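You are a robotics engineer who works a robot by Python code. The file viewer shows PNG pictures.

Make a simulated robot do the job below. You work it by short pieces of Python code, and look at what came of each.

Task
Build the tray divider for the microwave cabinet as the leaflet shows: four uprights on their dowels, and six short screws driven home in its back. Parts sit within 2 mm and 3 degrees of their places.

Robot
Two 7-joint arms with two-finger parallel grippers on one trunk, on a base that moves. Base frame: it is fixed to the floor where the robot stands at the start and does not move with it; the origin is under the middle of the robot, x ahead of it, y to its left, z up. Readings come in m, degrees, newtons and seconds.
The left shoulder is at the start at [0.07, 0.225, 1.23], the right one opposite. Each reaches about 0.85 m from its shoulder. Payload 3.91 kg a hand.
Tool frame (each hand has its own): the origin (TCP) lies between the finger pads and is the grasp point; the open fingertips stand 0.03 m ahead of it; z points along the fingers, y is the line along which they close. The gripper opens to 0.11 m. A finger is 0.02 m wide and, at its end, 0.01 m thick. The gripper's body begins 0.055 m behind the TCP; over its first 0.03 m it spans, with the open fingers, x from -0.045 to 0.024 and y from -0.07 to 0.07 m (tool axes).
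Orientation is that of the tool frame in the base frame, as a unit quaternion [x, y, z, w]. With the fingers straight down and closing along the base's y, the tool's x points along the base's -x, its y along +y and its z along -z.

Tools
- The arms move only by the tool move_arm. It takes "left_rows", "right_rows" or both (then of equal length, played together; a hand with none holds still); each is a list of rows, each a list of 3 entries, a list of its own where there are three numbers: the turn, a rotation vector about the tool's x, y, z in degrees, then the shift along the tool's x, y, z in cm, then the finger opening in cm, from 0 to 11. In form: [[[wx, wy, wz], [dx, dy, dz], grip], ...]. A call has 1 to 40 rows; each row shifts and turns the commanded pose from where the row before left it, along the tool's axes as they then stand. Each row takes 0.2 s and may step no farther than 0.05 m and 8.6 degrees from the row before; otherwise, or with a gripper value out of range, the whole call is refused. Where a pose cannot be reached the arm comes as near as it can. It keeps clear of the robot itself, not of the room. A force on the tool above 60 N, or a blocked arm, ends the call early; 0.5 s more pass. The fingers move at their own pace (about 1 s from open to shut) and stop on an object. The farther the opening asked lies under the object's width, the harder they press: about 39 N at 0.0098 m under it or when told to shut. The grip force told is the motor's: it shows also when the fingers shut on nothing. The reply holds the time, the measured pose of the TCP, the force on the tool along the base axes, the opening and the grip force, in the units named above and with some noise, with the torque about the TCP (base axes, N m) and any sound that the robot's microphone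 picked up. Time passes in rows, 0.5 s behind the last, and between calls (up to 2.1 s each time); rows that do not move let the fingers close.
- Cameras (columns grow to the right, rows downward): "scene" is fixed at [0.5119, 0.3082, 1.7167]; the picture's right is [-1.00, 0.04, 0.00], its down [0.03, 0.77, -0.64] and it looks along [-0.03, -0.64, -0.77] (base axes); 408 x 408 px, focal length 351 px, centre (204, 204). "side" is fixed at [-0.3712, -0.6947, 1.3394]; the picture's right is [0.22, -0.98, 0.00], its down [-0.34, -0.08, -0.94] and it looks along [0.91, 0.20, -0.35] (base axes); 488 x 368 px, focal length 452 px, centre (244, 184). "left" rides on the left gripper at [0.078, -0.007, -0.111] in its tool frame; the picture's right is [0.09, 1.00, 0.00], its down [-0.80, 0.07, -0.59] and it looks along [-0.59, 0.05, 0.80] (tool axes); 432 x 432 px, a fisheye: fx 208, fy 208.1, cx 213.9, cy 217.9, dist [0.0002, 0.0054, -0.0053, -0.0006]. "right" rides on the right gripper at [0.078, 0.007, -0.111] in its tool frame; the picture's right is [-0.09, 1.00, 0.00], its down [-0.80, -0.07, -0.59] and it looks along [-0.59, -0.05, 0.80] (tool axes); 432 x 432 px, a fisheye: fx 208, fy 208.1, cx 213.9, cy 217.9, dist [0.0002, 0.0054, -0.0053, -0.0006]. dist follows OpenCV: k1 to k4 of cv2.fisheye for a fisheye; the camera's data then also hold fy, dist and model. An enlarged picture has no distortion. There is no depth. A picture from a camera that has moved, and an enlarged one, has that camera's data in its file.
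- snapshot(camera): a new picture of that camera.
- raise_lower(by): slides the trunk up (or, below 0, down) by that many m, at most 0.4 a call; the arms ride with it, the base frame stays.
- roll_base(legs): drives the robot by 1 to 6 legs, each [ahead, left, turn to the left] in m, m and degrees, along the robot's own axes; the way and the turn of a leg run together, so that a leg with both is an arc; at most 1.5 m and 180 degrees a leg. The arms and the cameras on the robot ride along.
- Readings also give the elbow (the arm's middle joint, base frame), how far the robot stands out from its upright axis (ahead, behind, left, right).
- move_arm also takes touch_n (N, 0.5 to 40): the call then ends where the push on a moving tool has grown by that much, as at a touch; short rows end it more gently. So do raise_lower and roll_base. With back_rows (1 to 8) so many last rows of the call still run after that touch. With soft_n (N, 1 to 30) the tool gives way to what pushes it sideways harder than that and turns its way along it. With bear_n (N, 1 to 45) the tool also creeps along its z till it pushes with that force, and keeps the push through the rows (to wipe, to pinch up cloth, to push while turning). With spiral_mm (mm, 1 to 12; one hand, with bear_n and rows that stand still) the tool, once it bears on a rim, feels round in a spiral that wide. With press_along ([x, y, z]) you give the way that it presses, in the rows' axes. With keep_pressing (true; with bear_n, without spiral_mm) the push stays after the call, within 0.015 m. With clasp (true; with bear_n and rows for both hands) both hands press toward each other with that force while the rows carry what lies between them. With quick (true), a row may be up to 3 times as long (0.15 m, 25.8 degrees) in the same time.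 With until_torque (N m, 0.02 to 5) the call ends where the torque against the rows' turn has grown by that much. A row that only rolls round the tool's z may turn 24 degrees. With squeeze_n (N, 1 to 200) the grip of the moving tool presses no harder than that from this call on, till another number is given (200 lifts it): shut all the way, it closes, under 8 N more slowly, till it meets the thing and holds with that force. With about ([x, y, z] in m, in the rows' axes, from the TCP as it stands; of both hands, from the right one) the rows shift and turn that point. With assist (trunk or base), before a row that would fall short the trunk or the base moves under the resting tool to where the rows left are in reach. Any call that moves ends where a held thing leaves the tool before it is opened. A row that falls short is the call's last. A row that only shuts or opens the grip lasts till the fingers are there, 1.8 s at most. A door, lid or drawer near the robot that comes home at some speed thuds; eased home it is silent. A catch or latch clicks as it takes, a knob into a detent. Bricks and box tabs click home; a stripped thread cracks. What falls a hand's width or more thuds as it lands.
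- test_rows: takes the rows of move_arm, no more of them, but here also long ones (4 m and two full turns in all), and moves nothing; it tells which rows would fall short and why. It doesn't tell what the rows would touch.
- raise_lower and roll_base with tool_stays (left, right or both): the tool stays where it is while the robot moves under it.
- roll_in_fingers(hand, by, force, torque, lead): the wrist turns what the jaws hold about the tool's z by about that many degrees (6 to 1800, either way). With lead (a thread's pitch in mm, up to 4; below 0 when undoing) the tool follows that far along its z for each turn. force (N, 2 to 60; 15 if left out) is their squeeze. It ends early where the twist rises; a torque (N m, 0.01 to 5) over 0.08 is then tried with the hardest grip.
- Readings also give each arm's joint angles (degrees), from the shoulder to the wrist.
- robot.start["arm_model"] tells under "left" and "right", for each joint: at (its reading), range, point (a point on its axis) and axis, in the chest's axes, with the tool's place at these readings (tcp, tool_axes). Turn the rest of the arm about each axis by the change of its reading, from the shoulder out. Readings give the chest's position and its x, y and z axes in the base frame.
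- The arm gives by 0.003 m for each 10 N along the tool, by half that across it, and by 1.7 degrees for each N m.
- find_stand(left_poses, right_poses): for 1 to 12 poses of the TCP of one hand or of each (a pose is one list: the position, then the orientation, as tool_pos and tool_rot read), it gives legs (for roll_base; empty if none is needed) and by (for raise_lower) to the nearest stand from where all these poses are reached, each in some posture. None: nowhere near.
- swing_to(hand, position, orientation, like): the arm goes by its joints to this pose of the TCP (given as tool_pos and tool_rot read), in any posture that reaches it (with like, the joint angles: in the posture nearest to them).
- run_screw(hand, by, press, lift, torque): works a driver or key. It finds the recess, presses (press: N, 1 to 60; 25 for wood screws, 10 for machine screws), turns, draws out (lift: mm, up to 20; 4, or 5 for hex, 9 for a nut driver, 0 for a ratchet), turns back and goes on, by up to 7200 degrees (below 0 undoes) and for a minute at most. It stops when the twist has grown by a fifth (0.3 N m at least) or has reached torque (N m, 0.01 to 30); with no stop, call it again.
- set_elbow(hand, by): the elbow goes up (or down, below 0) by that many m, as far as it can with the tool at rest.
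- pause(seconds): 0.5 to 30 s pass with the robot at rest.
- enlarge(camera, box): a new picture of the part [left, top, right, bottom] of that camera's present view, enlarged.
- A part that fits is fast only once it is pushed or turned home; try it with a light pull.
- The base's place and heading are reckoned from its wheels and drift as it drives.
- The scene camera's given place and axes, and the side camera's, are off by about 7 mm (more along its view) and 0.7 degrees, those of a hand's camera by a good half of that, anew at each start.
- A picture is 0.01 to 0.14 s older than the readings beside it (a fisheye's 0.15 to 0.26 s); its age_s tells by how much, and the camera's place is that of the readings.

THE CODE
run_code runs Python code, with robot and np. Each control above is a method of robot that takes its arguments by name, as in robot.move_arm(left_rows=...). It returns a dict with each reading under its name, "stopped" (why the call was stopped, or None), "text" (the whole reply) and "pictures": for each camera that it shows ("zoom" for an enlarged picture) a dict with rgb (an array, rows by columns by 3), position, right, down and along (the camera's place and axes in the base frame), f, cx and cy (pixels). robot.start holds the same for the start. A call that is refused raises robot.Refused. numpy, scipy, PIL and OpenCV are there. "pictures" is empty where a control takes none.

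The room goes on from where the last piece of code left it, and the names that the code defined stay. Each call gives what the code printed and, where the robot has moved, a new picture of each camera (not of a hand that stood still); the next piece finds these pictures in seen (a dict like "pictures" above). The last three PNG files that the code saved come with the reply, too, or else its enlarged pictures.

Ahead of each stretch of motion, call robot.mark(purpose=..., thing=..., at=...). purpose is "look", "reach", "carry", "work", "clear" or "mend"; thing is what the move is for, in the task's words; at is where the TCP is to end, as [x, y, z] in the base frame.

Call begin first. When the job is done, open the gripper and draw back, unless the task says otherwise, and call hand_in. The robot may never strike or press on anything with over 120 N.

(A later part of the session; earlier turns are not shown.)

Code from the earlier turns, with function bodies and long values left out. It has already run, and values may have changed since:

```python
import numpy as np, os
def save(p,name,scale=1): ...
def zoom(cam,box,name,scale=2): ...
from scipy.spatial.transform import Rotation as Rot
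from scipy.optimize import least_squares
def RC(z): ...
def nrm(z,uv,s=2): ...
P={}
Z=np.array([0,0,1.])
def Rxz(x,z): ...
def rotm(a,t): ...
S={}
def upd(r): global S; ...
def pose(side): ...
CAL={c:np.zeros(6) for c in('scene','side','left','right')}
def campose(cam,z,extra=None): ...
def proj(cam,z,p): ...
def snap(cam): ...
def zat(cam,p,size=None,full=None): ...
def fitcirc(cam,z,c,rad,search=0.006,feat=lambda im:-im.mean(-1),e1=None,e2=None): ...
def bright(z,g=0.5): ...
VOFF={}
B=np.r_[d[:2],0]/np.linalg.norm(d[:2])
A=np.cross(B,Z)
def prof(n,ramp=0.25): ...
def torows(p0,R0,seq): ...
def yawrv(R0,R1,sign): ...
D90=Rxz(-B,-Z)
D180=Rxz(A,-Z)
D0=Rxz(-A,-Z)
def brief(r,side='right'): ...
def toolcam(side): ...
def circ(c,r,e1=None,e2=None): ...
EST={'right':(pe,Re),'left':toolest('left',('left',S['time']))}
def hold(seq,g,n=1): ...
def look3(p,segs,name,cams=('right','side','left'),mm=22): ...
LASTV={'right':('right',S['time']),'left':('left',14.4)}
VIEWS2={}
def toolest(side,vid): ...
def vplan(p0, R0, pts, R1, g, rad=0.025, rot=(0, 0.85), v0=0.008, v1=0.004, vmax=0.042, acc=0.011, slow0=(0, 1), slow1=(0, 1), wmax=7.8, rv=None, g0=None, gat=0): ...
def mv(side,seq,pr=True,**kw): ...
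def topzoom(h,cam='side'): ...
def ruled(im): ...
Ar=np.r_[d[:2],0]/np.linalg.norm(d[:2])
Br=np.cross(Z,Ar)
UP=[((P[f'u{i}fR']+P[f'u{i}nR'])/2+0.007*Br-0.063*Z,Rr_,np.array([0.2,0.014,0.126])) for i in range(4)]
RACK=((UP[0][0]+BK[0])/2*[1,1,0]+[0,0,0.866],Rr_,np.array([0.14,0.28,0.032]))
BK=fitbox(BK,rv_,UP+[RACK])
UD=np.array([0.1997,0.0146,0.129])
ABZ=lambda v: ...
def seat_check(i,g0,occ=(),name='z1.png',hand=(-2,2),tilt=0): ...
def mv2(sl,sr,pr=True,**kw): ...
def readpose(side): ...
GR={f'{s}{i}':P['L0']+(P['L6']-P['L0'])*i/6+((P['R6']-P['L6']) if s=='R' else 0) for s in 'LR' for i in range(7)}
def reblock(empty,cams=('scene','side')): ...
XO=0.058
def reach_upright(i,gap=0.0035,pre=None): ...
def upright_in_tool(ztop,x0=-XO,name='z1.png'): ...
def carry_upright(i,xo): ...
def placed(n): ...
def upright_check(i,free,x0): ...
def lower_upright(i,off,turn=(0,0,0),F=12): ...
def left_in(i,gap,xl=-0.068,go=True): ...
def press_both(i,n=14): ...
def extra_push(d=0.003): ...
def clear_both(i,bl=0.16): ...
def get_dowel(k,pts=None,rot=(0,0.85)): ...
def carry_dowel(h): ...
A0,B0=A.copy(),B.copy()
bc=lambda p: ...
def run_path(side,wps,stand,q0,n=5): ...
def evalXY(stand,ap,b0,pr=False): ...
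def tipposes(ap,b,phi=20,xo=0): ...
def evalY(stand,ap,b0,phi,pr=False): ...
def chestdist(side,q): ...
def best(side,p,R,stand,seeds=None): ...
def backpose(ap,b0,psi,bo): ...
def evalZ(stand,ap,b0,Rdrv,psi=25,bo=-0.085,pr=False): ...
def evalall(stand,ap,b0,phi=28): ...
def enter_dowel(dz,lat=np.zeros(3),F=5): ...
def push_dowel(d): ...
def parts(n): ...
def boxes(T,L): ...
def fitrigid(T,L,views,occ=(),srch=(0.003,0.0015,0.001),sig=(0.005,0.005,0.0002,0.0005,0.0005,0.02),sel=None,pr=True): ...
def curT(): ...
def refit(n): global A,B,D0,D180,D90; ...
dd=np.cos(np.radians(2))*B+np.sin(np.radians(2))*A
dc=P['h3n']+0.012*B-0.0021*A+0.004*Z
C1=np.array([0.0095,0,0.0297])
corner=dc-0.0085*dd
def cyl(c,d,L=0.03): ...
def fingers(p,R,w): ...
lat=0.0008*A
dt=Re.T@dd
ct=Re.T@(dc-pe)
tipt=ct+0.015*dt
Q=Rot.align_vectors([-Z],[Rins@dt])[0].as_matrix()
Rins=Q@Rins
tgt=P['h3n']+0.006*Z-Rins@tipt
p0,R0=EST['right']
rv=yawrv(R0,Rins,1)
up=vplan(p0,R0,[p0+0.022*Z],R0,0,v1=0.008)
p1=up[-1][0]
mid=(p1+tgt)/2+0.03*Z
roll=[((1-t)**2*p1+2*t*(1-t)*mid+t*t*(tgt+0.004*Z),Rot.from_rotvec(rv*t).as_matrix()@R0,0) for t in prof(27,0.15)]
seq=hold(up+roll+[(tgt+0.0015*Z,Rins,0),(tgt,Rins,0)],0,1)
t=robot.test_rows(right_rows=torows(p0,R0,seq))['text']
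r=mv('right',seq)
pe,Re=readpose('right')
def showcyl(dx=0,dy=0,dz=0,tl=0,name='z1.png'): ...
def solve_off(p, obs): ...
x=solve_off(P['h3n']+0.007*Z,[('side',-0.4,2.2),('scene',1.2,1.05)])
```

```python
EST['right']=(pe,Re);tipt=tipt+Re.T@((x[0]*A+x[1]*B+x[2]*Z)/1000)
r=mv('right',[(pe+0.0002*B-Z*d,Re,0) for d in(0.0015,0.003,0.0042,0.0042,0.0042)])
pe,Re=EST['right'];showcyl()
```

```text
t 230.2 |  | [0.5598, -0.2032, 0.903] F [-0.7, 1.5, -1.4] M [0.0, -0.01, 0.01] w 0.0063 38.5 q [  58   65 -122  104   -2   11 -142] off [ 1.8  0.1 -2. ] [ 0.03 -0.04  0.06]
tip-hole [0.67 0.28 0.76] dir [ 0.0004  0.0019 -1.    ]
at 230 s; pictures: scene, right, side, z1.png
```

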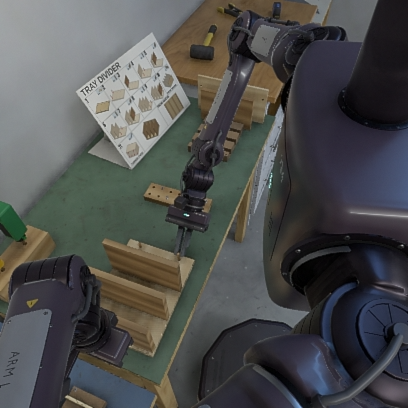

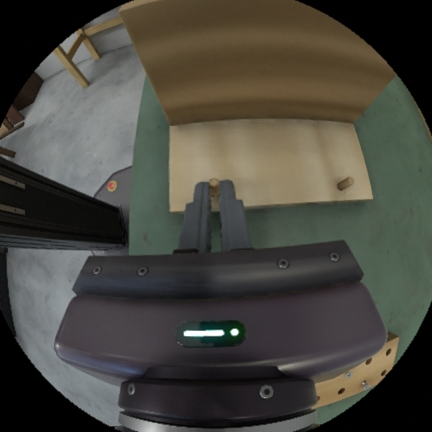

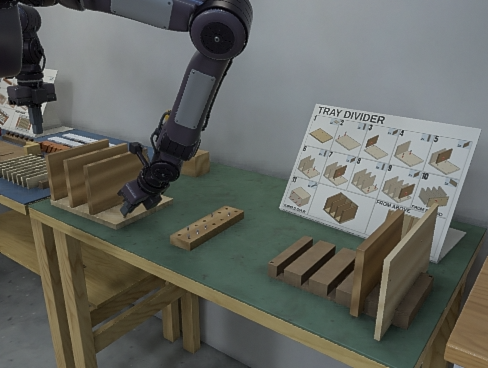

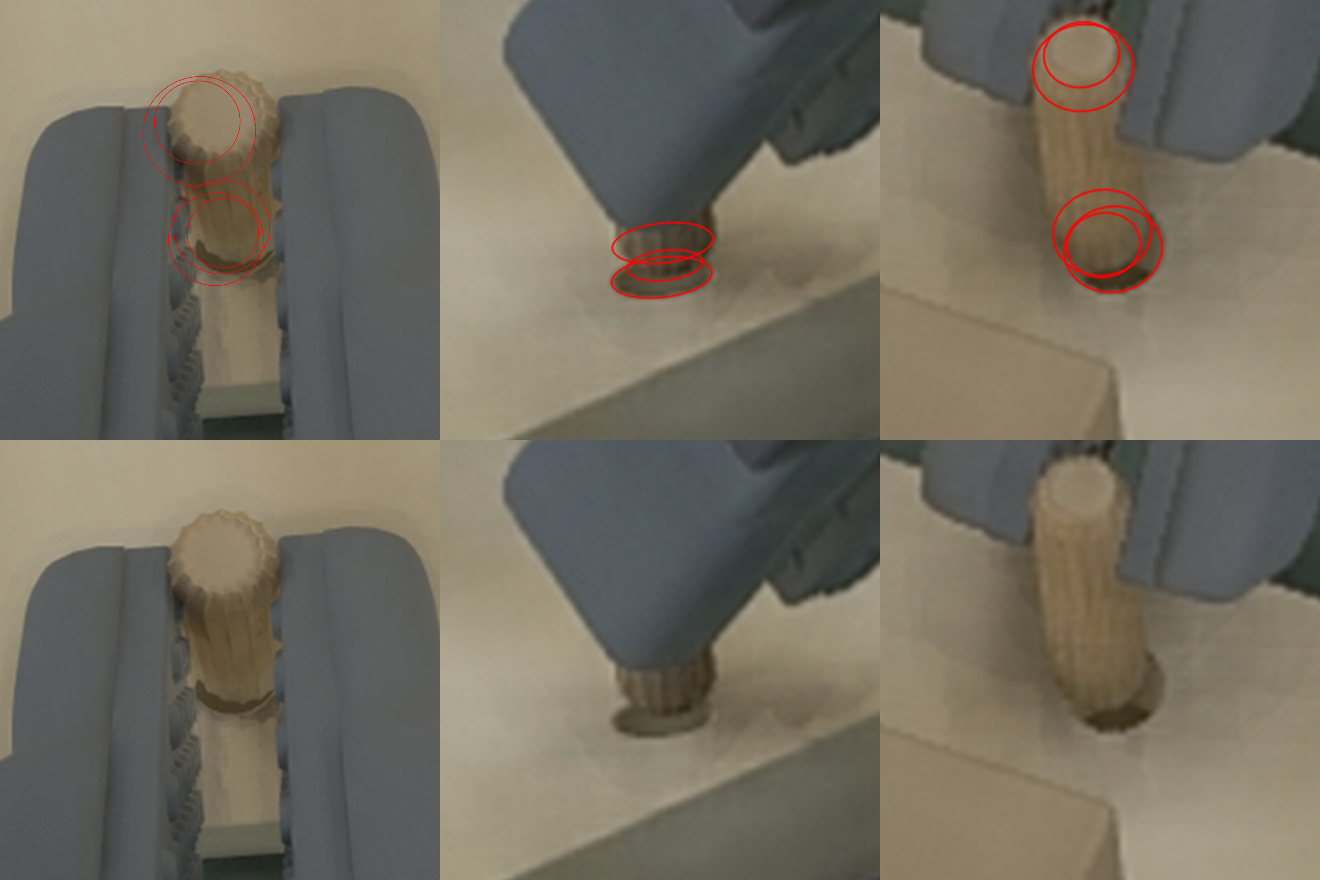

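```python
lat=-0.0008*A-0.0001*B;z0=S['right_tool_pos'][2]
r=mv('right',[(pe+lat-Z*d,Re,0) for d in(0.0,0.0006,0.0018,0.0033,0.005,0.0068,0.0086,0.0102)],touch_n=8)
print('down mm',(z0-S['right_tool_pos'][2])*1000)
pe,Re=readpose('right');showcyl()
```

```text
t 232.6 | stopped in row 8 (right hand): the force on the tool changed | [0.5565, -0.2021, 0.8964] F [0.9, -0.8, -1.2] M [0.04, -0.01, -0.03] w 0.0063 39.1 q [  57   64 -122  102   -1   11 -143] off [-1.3  1.   2.3] [-0.06 -0.21 -0.15]
down mm 6.60000000000005
tip-hole [-0.91  0.66 -7.06] dir [ 0.0041  0.0036 -1.    ]
at 233 s; pictures: scene, right, side, z1.png
```

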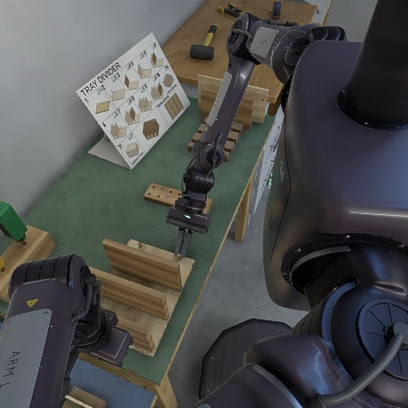

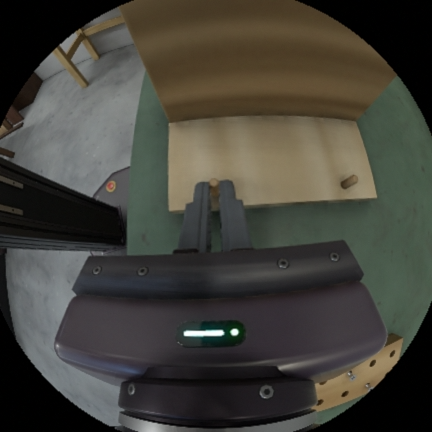

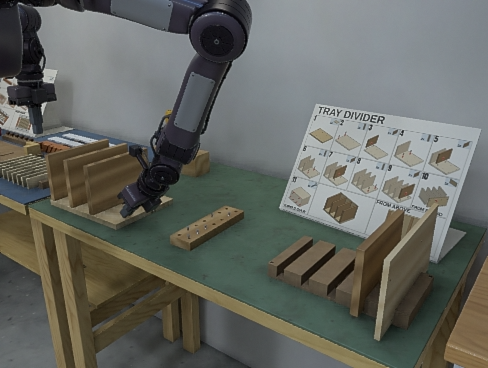

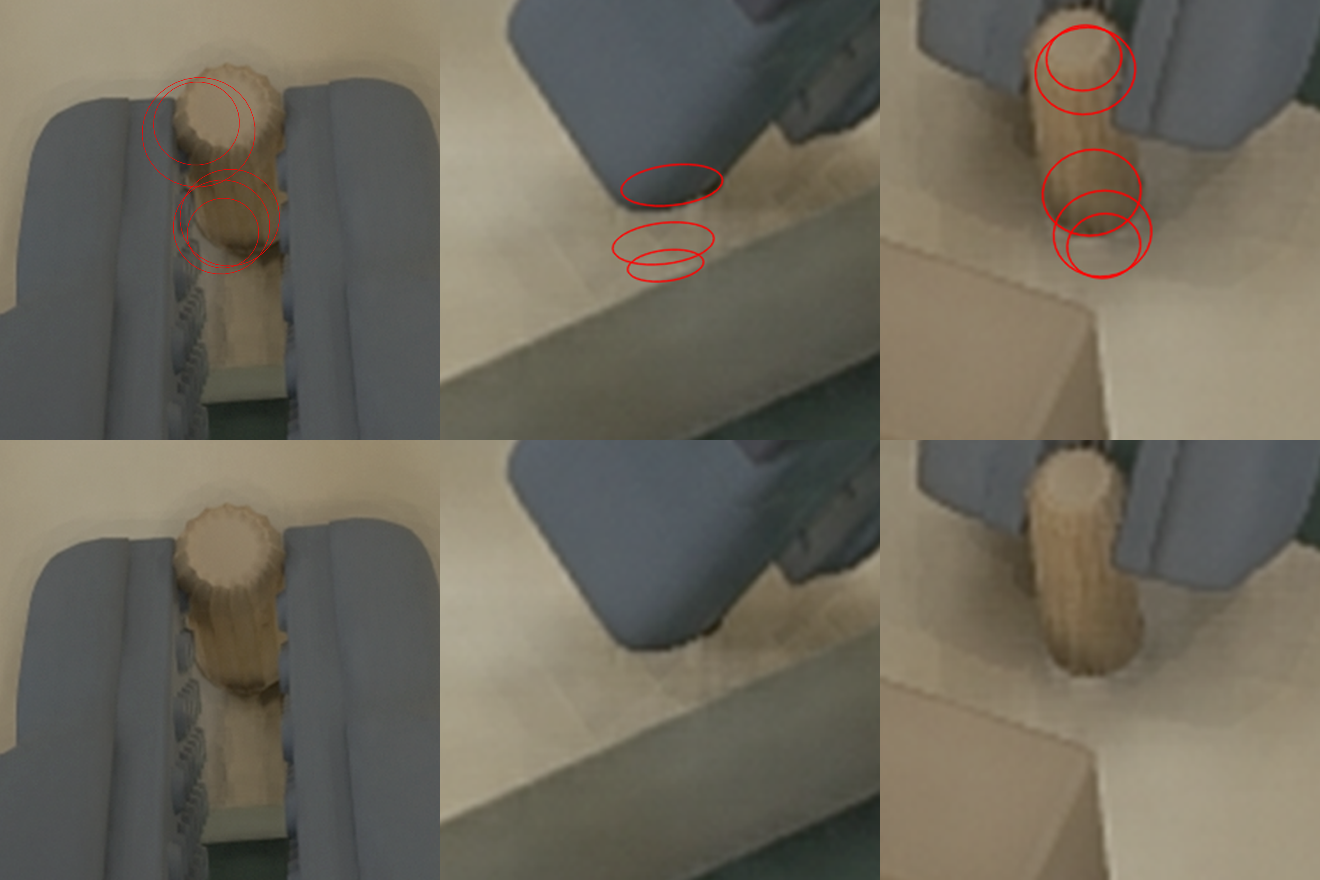

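```python
p0,R0=EST['right']=(pe,Re)
t0=P['h3n']+(0.024+0.006+0.0297)*Z
seq=[(p0,R0,2.2)]+vplan(p0,R0,[p0+0.04*Z,t0+0.012*Z,t0],D180,0,rad=[0.012,0.01],rot=(0.3,0.92),g0=2.2,gat=0.05,vmax=0.02,v1=0.002)
seq=hold(seq,0)
t=robot.test_rows(right_rows=torows(p0,R0,seq))['text'];print(len(seq),t);assert 'every row' in t
r=mv('right',seq)
save(ruled(topzoom('h3n')),'z1.png',1.5);save(bright(zat('side',P['h3n']+0.02*Z),0.7),'z2.png',1.5)
```

```text
18 every row is in reach
t 236.7 |  | [0.5667, -0.1795, 0.926] F [0.1, 0.3, -0.4] M [0.03, 0.02, -0.03] w 0.0 28.4 q [  61   43 -102  108  -65  -30  -16] off [0.4 0.9 1.9] [-0.16  0.38  0.36]
at 237 s; pictures: scene, right, side, z1.png, z2.png
```

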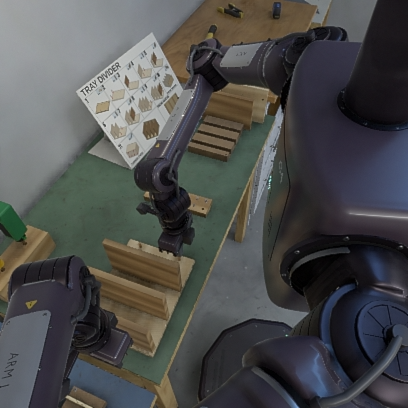

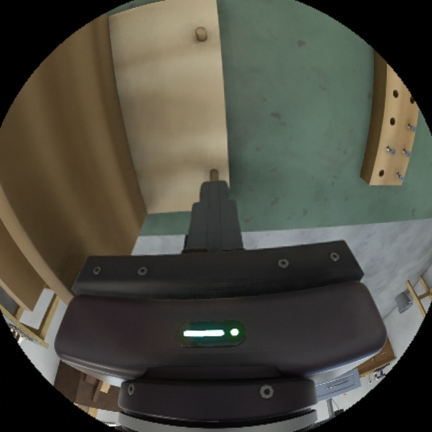

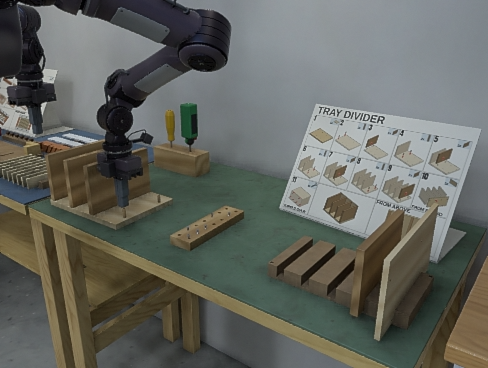

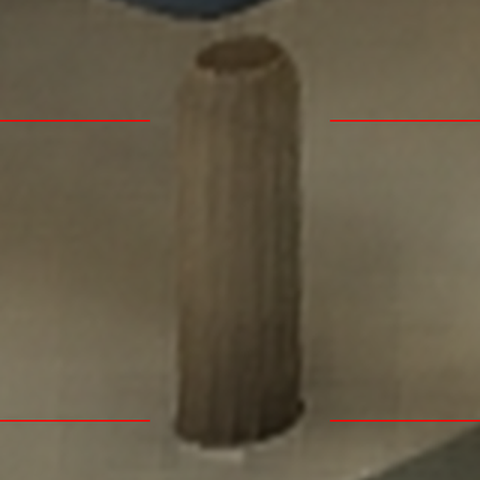

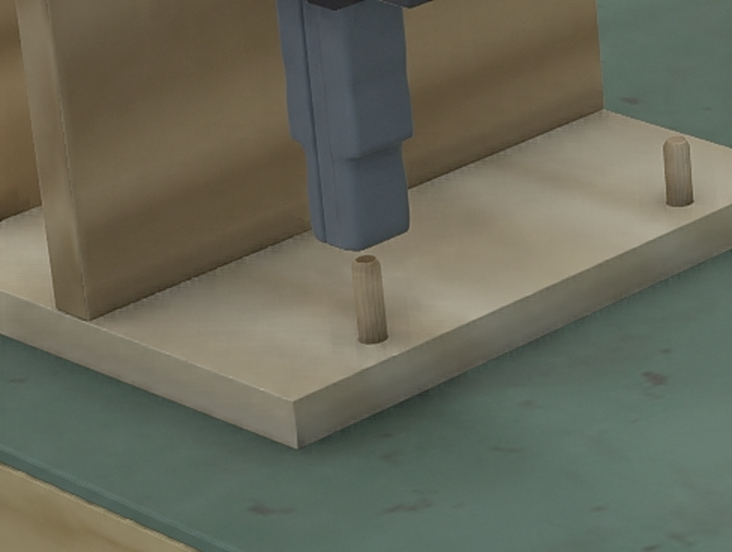

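```python
p0,R0=EST['right'];t0=np.r_[P['h3n'][:2],0.9143]
seq=[(t0+Z*d,R0,0) for d in(0.008,0.004,0.001,-0.002,-0.005,-0.008,-0.010,-0.010,-0.010)]
r=mv('right',seq)
robot.mark(purpose='clear',thing='dowel',at=(t0+0.065*Z).tolist())
p0,R0=EST['right'];r=mv('right',vplan(p0,R0,[t0+0.065*Z],R0,3.4,g0=0,gat=0.025,v0=0.01))
vs=refit(3);save(np.hstack([ruled(topzoom('h3n')),ruled(topzoom('h3f'))]),'z1.png',1.5)
def leg_to(ra,rb,hd):
    x,y,h=S['robot x, y, heading'];t=ra*A0+rb*B0;H=np.degrees(np.arctan2(A0[1],A0[0]))+hd;dth=H-h
    v=rotm(Z,np.radians(-h-dth/2))@np.r_[t[0]-x,t[1]-y,0];return [round(v[0],4),round(v[1],4),round(dth,2)]
print(leg_to(0.295,-0.035,0))
```

```text
t 238.7 |  | [0.567, -0.1801, 0.9148] F [-1.5, -1.1, 27.0] M [-0.04, 0.07, -0.02] w 0.0 29.0 q [  60   42 -102  106  -63  -31  -19] off [ 0.7  0.3 10.5] [-0.19 -0.2   0.48]
t 240.8 |  | [0.5658, -0.181, 0.9787] F [0.0, 0.5, -1.1] M [0.0, -0.01, 0.0] w 0.034 0.1 q [ 65  45 -98 116 -74 -27  -9] off [-0.5 -0.6 -0.6] [-0.17 -0.09 -0.1 ]
rigid n [90, 152, 44, 76, 60, 66, 131, 114, 70] med 0.12 d [-0.09  0.04  0.05] [-0.11 -0.02 -0.03] sd [0.03 0.03 0.02] [0.02 0.02 0.02]
[np.float64(0.0369), np.float64(-0.167), np.float64(-12.55)]
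at 241 s; pictures: scene, right, side, z1.png
```

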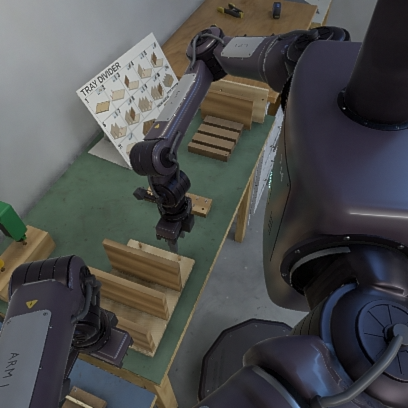

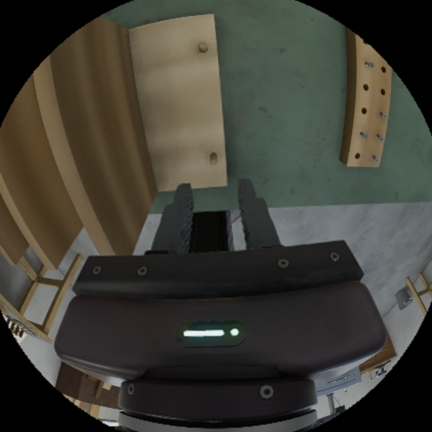

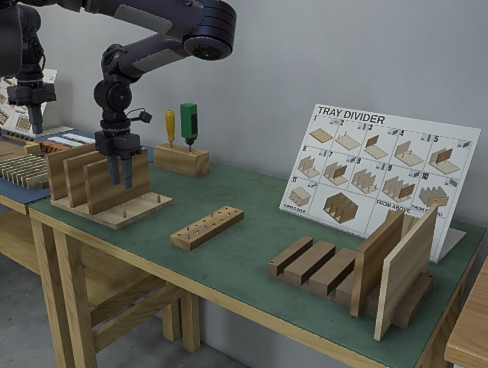

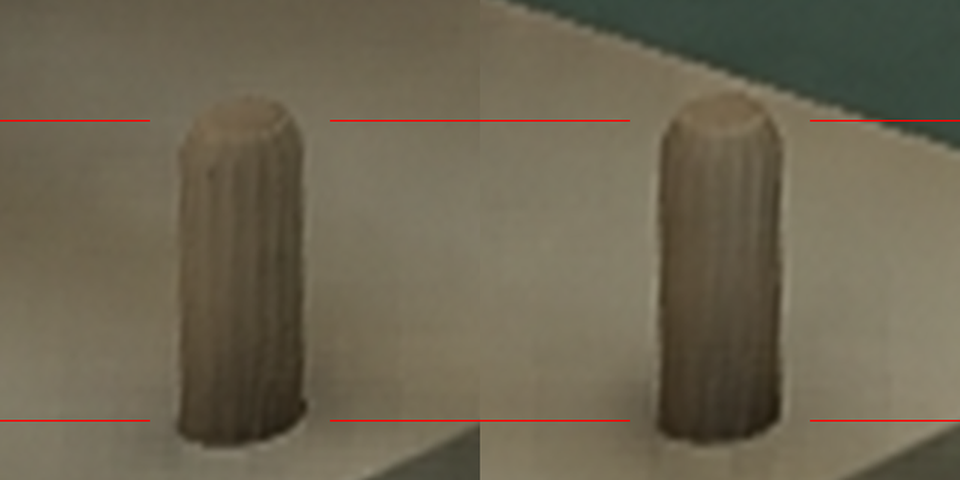

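```python
EMPTY=['L0','L2','L3','L5','L6','R3','R4','R6'];reblock(EMPTY)
robot.mark(purpose='reach',thing='upright 4',at=(UP[3][0]+XO*Ar+0.03*Z).tolist())
r=upd(robot.roll_base(legs=[[0.037,-0.167,-12.5]],tool_stays='left'));brief(r);brief(r,'left');print(S['robot x, y, heading'],S['chest position'])
```

```text
block moved 9 [-0.32  0.56] deg 0.17 res 0.09
t 244.7 stop None right [0.5038, -0.4088, 0.9786] F [0.0, -0.8, 0.1] M [0.03, 0.0, -0.01] w 0.034 0.0 q [66.2, 45.1, -99.3, 116.5, -73.3, -26.7, -8.7]
t 244.7 stop None left [0.6877, 0.1223, 1.0636] F [-0.8, -0.4, -0.1] M [-0.04, -0.03, -0.03] w 0.0 30.3 q [106.3, 100.2, -123.0, 123.7, -77.7, -11.9, 23.1]
[0.2574, -0.1433, -22.2] [0.2643, -0.1447, 1.4144]
at 245 s; pictures: scene, right, side, 1044_zoom.png, 1045_zoom.png, 1046_zoom.png
```

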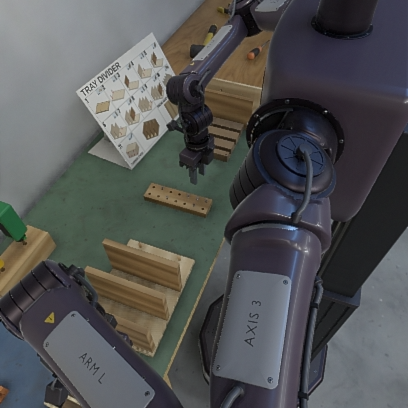

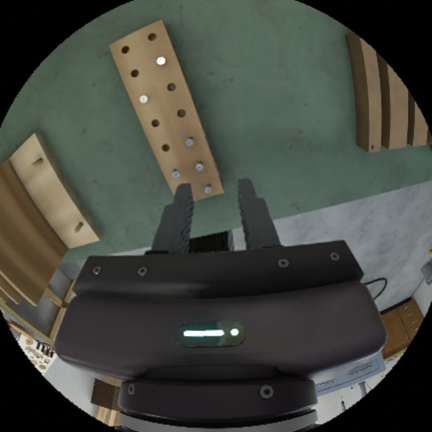

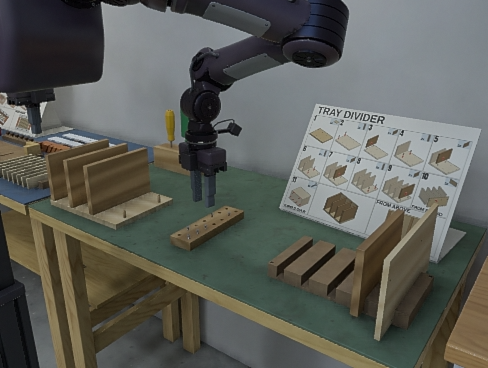

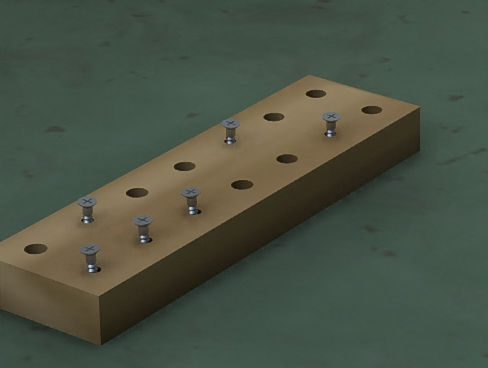

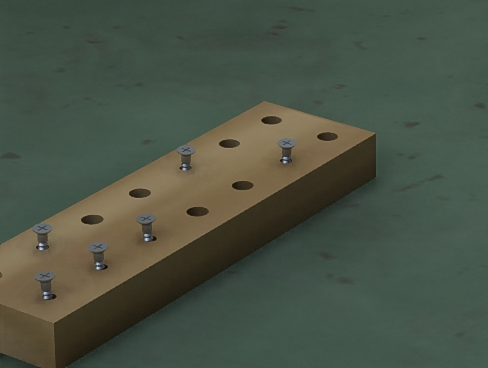

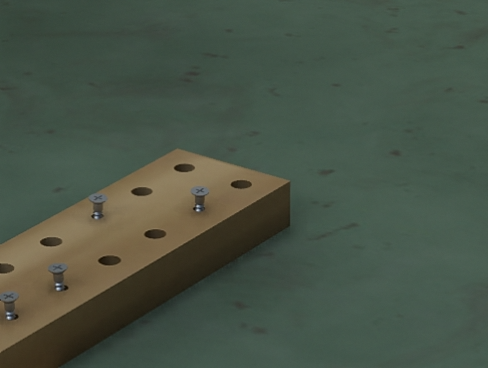

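```python
upd(robot.pause(seconds=0.6));reblock(EMPTY)
def pnp_pts(side,pts,rad,search=0.006,sp=0.003,sr=0.003,srz=None,pr=True,minsc=15):
    f=snap(side);vid=(side,S['time']);obs=[]
    for p0_ in pts:
        z=zat(side,p0_,full=f);p,r,e,sc=fitcirc(side,z,p0_,rad,search)
        if e<0.00012 and sc>minsc and abs(r-rad)<0.0004: obs.append((p0_,nrm(z,proj(side,z,p),1)))
    V={q:z[q] for q in z if q!='rgb'};V['position']=toolcam(side);VIEWS2[vid]=V;Rc=RC(V)
    def fn(x):
        o,R=campose(side,V,CAL[side]+x);q=(np.array([k for k,_ in obs])-o)@R
        return np.r_[((q[:,:2]/q[:,2:]-np.array([u for _,u in obs]))*q[:,2:]).ravel()/0.00008,(Rc@x[:3])/[sr,sr,srz or sr],x[3:]/sp]
    s=least_squares(fn,np.zeros(6),x_scale=0.001,loss='soft_l1');VOFF[vid]=s.x;LASTV[side]=vid
    if pr: print('pnp',len(obs),'turn',np.degrees(Rc@s.x[:3]).round(2),'shift',(Rc@s.x[3:]*1000).round(2),'res %.2f'%(np.abs(s.fun[:-6]).max()*0.08))
    return toolest(side,vid)
pw,Rw=pnp_pts('right',[GR[k] for k in EMPTY],0.0045,sr=0.001,srz=0.01,sp=0.005)
pm,Rm_=readpose('right');print(pw-pm,np.degrees(Rot.from_matrix(Rw@Rm_.T).as_rotvec()))
print(readpose('left')[0],EST['left'][0])
```

```text
block moved 16 [-0.   -0.03] deg 0.00 res 0.11
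pnp 7 turn [ 0.   -0.01  0.48] shift [3.04 1.45 0.61] res 0.18
[0.0028 0.001  0.0006] [ 0.0074 -0.0525  0.4341]
[0.6872 0.1224 1.0632] [0.6843 0.1211 1.0648]
at 245 s; pictures: scene, side, 1074_zoom.png, 1075_zoom.png, 1076_zoom.png
```

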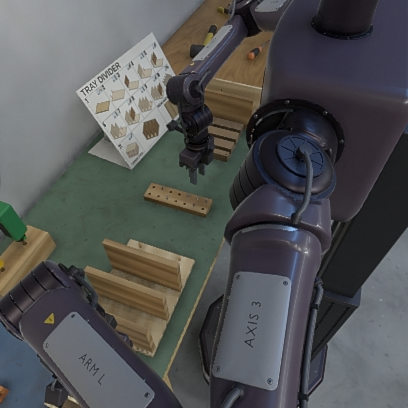

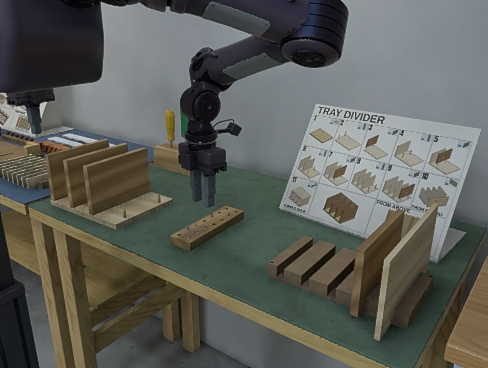

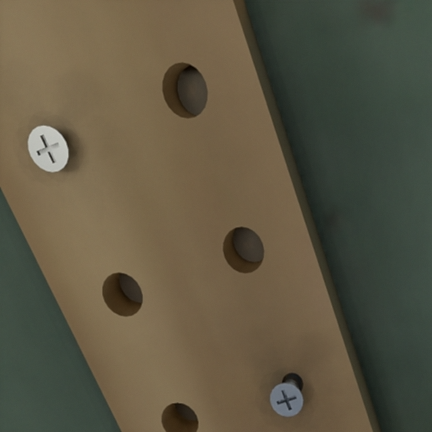

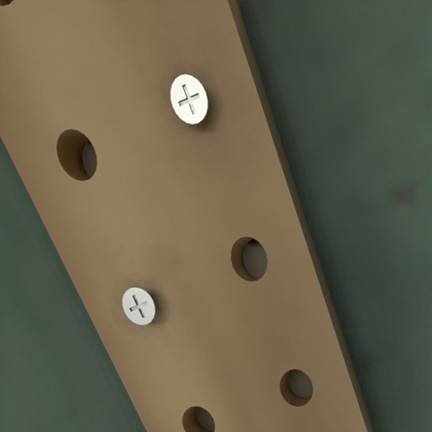

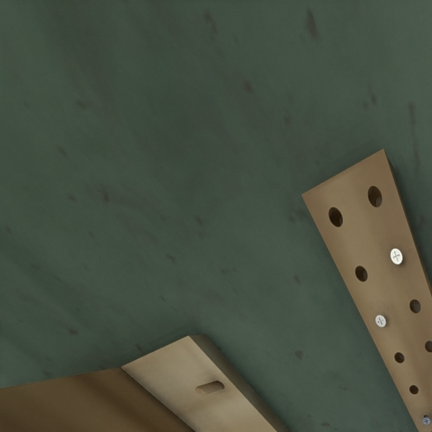

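```python
def move_world(ang,po,pn):
    global A,B,A0,B0,Ar,Br,D90,D180,D0,UP,BK,RACK
    Q=rotm(Z,np.radians(ang));t=np.r_[(pn-Q@po)[:2],0];f=lambda p:Q@p+t
    for D in(P,GR):
        for k in D: D[k]=f(D[k])
    UP=[(f(c),Q@R,d) for c,R,d in UP];BK=(f(BK[0]),Q@BK[1],BK[2]);RACK=(f(RACK[0]),Q@RACK[1],RACK[2])
    A,B,A0,B0,Ar,Br=[Q@v for v in(A,B,A0,B0,Ar,Br)];D90=Rxz(-B,-Z);D180=Rxz(A,-Z);D0=Rxz(-A,-Z)
    for cam in('scene','side'):
        z=robot.start['pictures'][cam];o,R=campose(cam,z);R0=Rot.from_matrix(RC(z)).as_matrix()
        CAL[cam]=np.r_[Rot.from_matrix(R0.T@Q@R).as_rotvec(),R0.T@(f(o)-z['position'])]
move_world(-0.45,pw,pm);LASTV.clear()
EST['right']=(pm,Rm_);EST['left']=readpose('left')
reblock(EMPTY)
p0=pm
r=reach_upright(3,gap=0.021,pre=[p0+0.075*Z-0.06*B+0.01*A]);upd(robot.pause(seconds=0.5))
b=upright_in_tool(S['right_tool_pos'][2]-(UP[3][0][2]+UD[2]/2));print(b[0]*1000)
```

```text
block moved 16 [-0. -0.] deg 0.00 res 0.12
t 249.8 |  | [0.4404, -0.8052, 0.9506] F [0.0, -0.1, 0.0] M [-0.02, 0.01, -0.01] w 0.034 0.1 q [  73   70 -109   69  -55    6  -87] off [-0.9 -3.  -1.1] [-0.09  0.14  0.12]
fit n [31, 7] med 0.03 d [-0.57  0.04 -1.13] [ 0.17  0.16 -0.  ] dims [199.7  14.7 129. ] sd [0.47 0.39 1.79] [0.06 0.19 0.23]
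[-58.5704   0.0406  28.8582]
at 250 s; pictures: scene, right, side, z1.png
```

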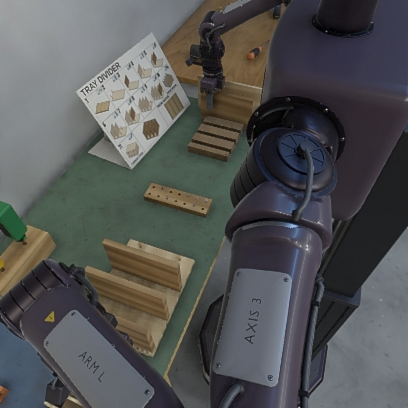

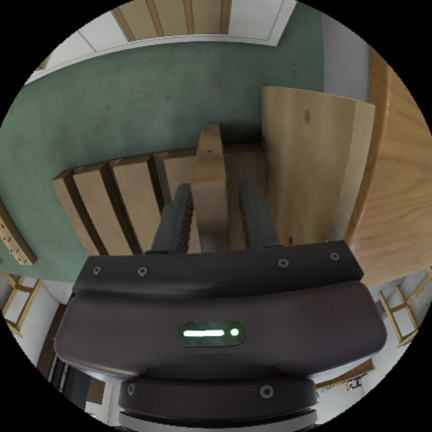

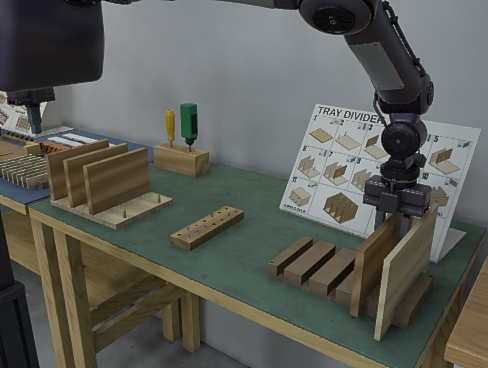

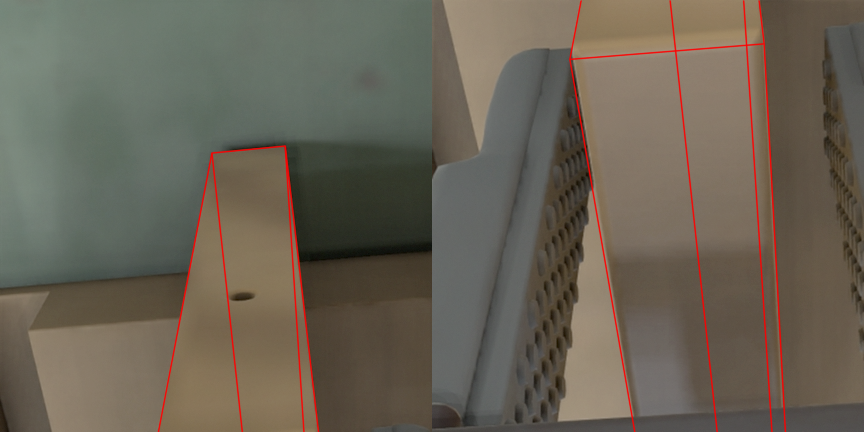

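```python
p0,R0=EST['right']=readpose('right')
r=mv('right',[(p0,R0,0)]);ZG=0.5*(p0[2]+S['right_tool_pos'][2])-0.8560
assert 0.011<S['right_grip_width']<0.016 and np.linalg.norm(S['right_wrist_force'])<8
r=carry_upright(3,0.0586);upd(robot.pause(seconds=0.7))
vs=refit(3)
uh,uf=upright_check(3,[],-0.0586)
```

```text
t 251.3 |  | [0.4417, -0.8035, 0.951] F [0.1, -0.3, 0.2] M [-0.02, 0.0, -0.03] w 0.0146 39.1 q [  73   70 -108   69  -56    6  -87] off [-0.4  0.4 -0. ] [-0.01  0.02  0.02]
t 257.8 |  | [0.6753, -0.2292, 0.9909] F [0.8, 0.6, -2.7] M [-0.07, -0.15, -0.01] w 0.0146 39.5 q [  79   -3 -107   76  -71   -7  -10] off [ 0.9 -1.1  3.5] [ 0.18 -0.27  0.14]
rigid n [75, 151, 24, 113, 46, 60, 132, 113, 63] med 0.11 d [0.   0.02 0.02] [-0.08 -0.01 -0.01] sd [0.03 0.04 0.02] [0.02 0.02 0.02]
fit n [30, 7] med 0.01 d [-0.4   0.15  0.05] [ 0.05 -0.04 -0.  ] dims [199.7  14.6 129. ] sd [0.23 0.39 0.86] [0.06 0.16 0.23]
hand  bottom-centre off ABZ [ 1.25 -0.38 32.22] turn about A,B,Z [ 0.35 -0.14  0.13]
fit n [41, 30, 34, 17, 50, 51] med 0.08 d [-1.04  0.32 -1.32] [-0.24 -0.05  0.06] dims [199.7  14.6 129. ] sd [0.03 0.04 0.05] [0.04 0.03 0.03]
fixed bottom-centre off ABZ [ 0.27 -0.33 30.9 ] turn about A,B,Z [ 0.12 -0.19  0.19]
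at 258 s; pictures: scene, right, side, z3.png, z1.png, z2.png
```

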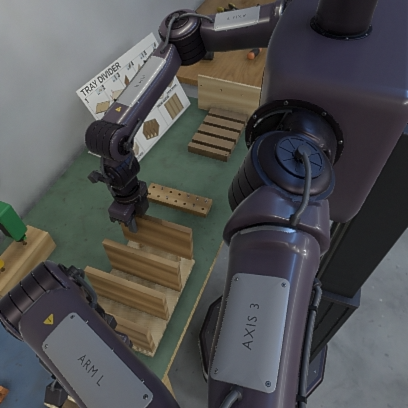

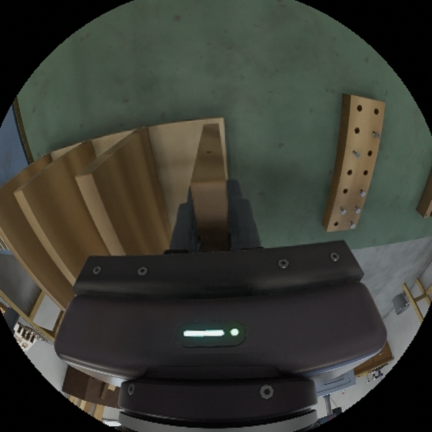

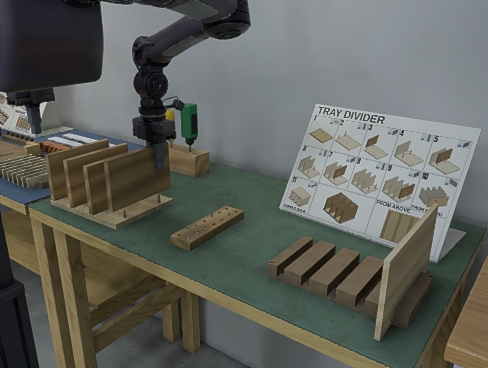

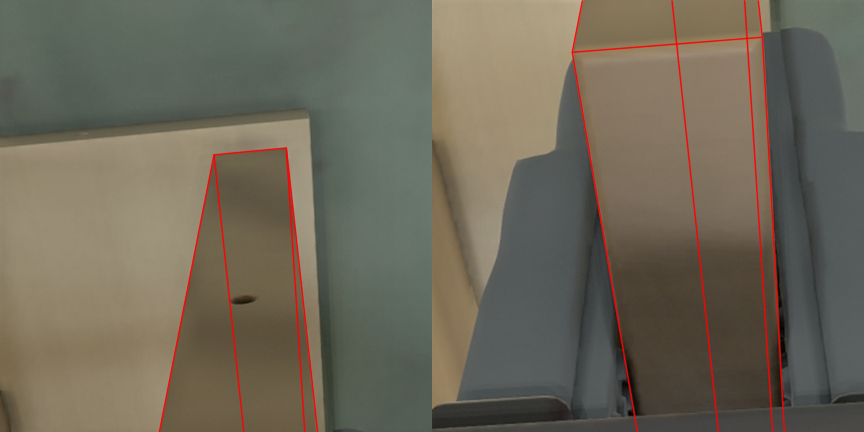

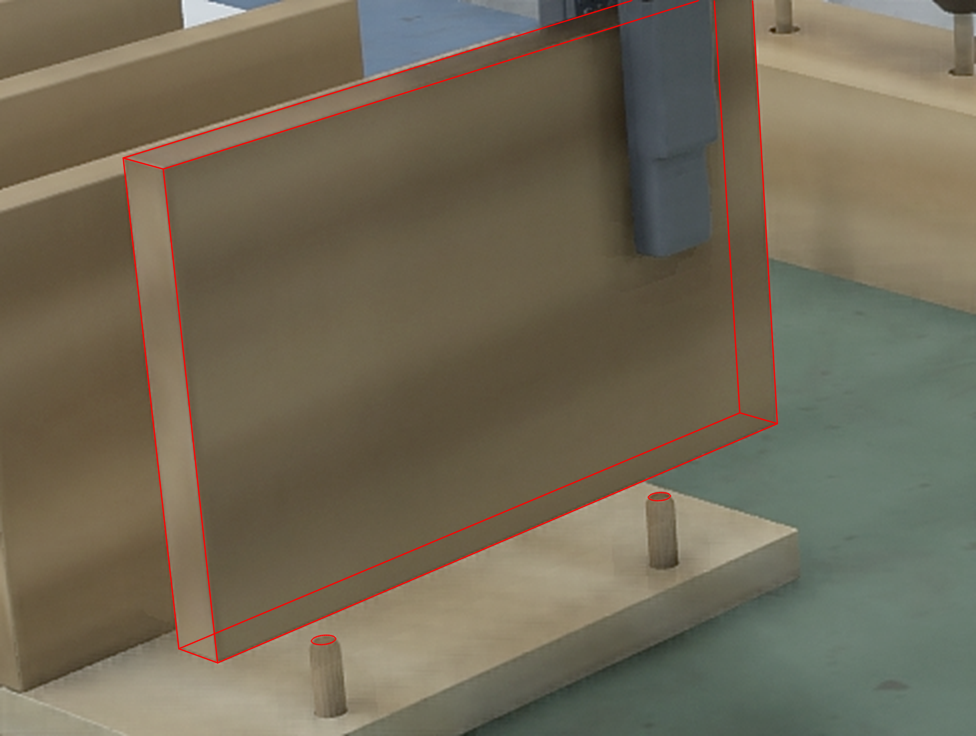

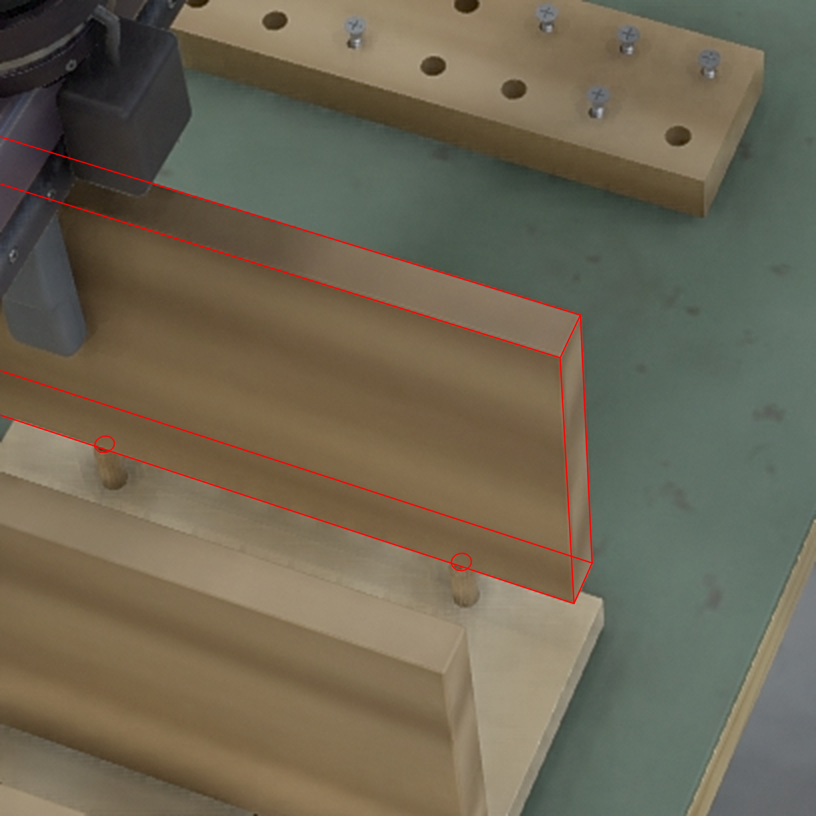

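```python
g=lower_upright(3,(0.3,-0.35,30.4),(0.15,-0.2,0.17))
assert g<18
uf=seat_check(3,g+1,placed(3))
```

```text
t 260.9 | stopped in row 9 (right hand): the force on the tool changed | [0.6761, -0.2272, 0.9776] F [1.8, -1.0, -4.1] M [0.03, -0.05, 0.0] w 0.0146 39.0 q [  77   -4 -108   72  -70   -7  -12] off [ 0.5  1.7 15.4] [-0.06  0.49  0.08]
bottom above base mm (if no slip) 16.6
fit n [41, 32, 42, 33, 48, 50] med 0.07 d [ 0.48  0.43 -2.46] [-0.35  0.37  0.09] dims [199.7  14.6 129.5] sd [0.04 0.04 0.04] [0.04 0.03 0.03]
seated bottom-centre off ABZ [ 0.06  0.03 15.43] turn about A,B,Z [-0.35  0.37  0.09]
gap near, far dowel mm [15.3 14.5]
at 261 s; pictures: scene, right, side, z1.png
```

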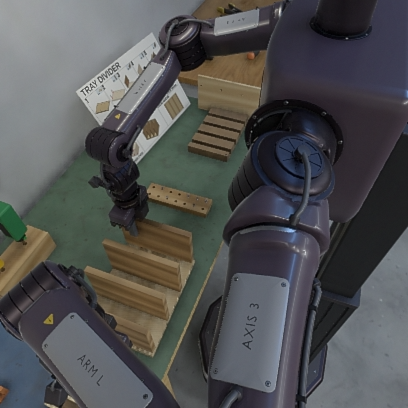

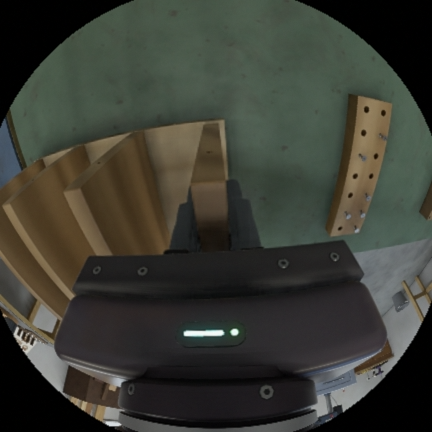

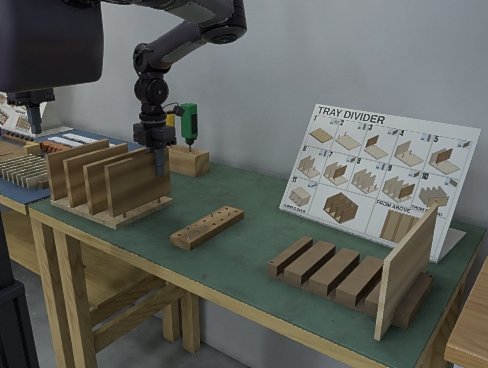

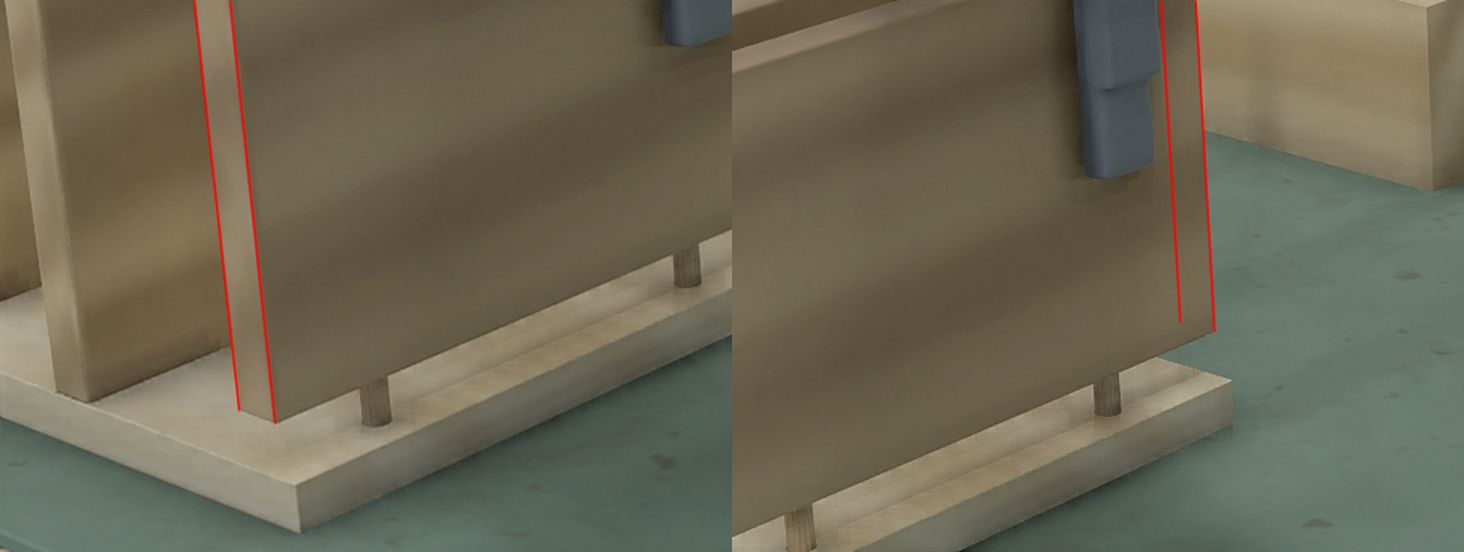

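```python
i=3;c=(P['h3n']+P['h3f'])/2;pl,Rl=EST['left'];R1=Rxz(B,-Z)
tl=c-0.068*A+(0.0155+0.13+0.03+0.005)*Z
seqL=hold(vplan(pl,Rl,[tl+0.02*Z+0.01*B,tl],R1,0,rad=0.03,slow1=(0.015,0.012),rot=(0,0.7)),0)
p0,R0=EST['right'];n=len(seqL)
seqR=[(p0,R0,0)]*(n-10)+[(p0,R0,2.3)]*4+[(p0-Z*d,R0,2.3) for d in(0.004,0.011,0.016,0.018)]+[(p0-Z*0.018,R0,0)]*2
t=robot.test_rows(left_rows=torows(pl,Rl,seqL+[(tl-0.045*Z,R1,0)]),right_rows=torows(p0,R0,seqR+[(p0-0.055*Z,R0,0)]))['text'];print(n,t);assert 'every row' in t
robot.mark(purpose='reach',thing='top edge of upright 4',at=tl.tolist())
r=mv2(seqL,seqR);print('left over edge ABZ',ABZ(pose('left')[0]-tl))
assert np.abs(ABZ(pose('left')[0]-tl)).max()<3.5
save(zoom('left',[166,130,266,230],'a.png'),'z2.png')
```

```text
13 every row is in reach
left t 263.9 |  | [0.5576, -0.1778, 1.0447] F [-0.8, 0.0, -1.5] M [0.01, 0.0, 0.02] w 0.0 30.4 q [  89   27 -113  128  -72  -15   98] off [-0.2  0.8 -0.2] [ 0.    0.   -0.01]
right t 263.9 |  | [0.6751, -0.2288, 0.9589] F [0.9, -0.3, -0.3] M [0.06, 0.04, 0.04] w 0.0147 39.0 q [  75   -5 -110   70  -68   -8  -13] off [-1.  -1.6 -0.7] [ 0.04 -0.36 -0.  ]
left over edge ABZ [-0.52  0.7  -0.21]
at 264 s; pictures: scene, right, left, side, a.png, z2.png
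```

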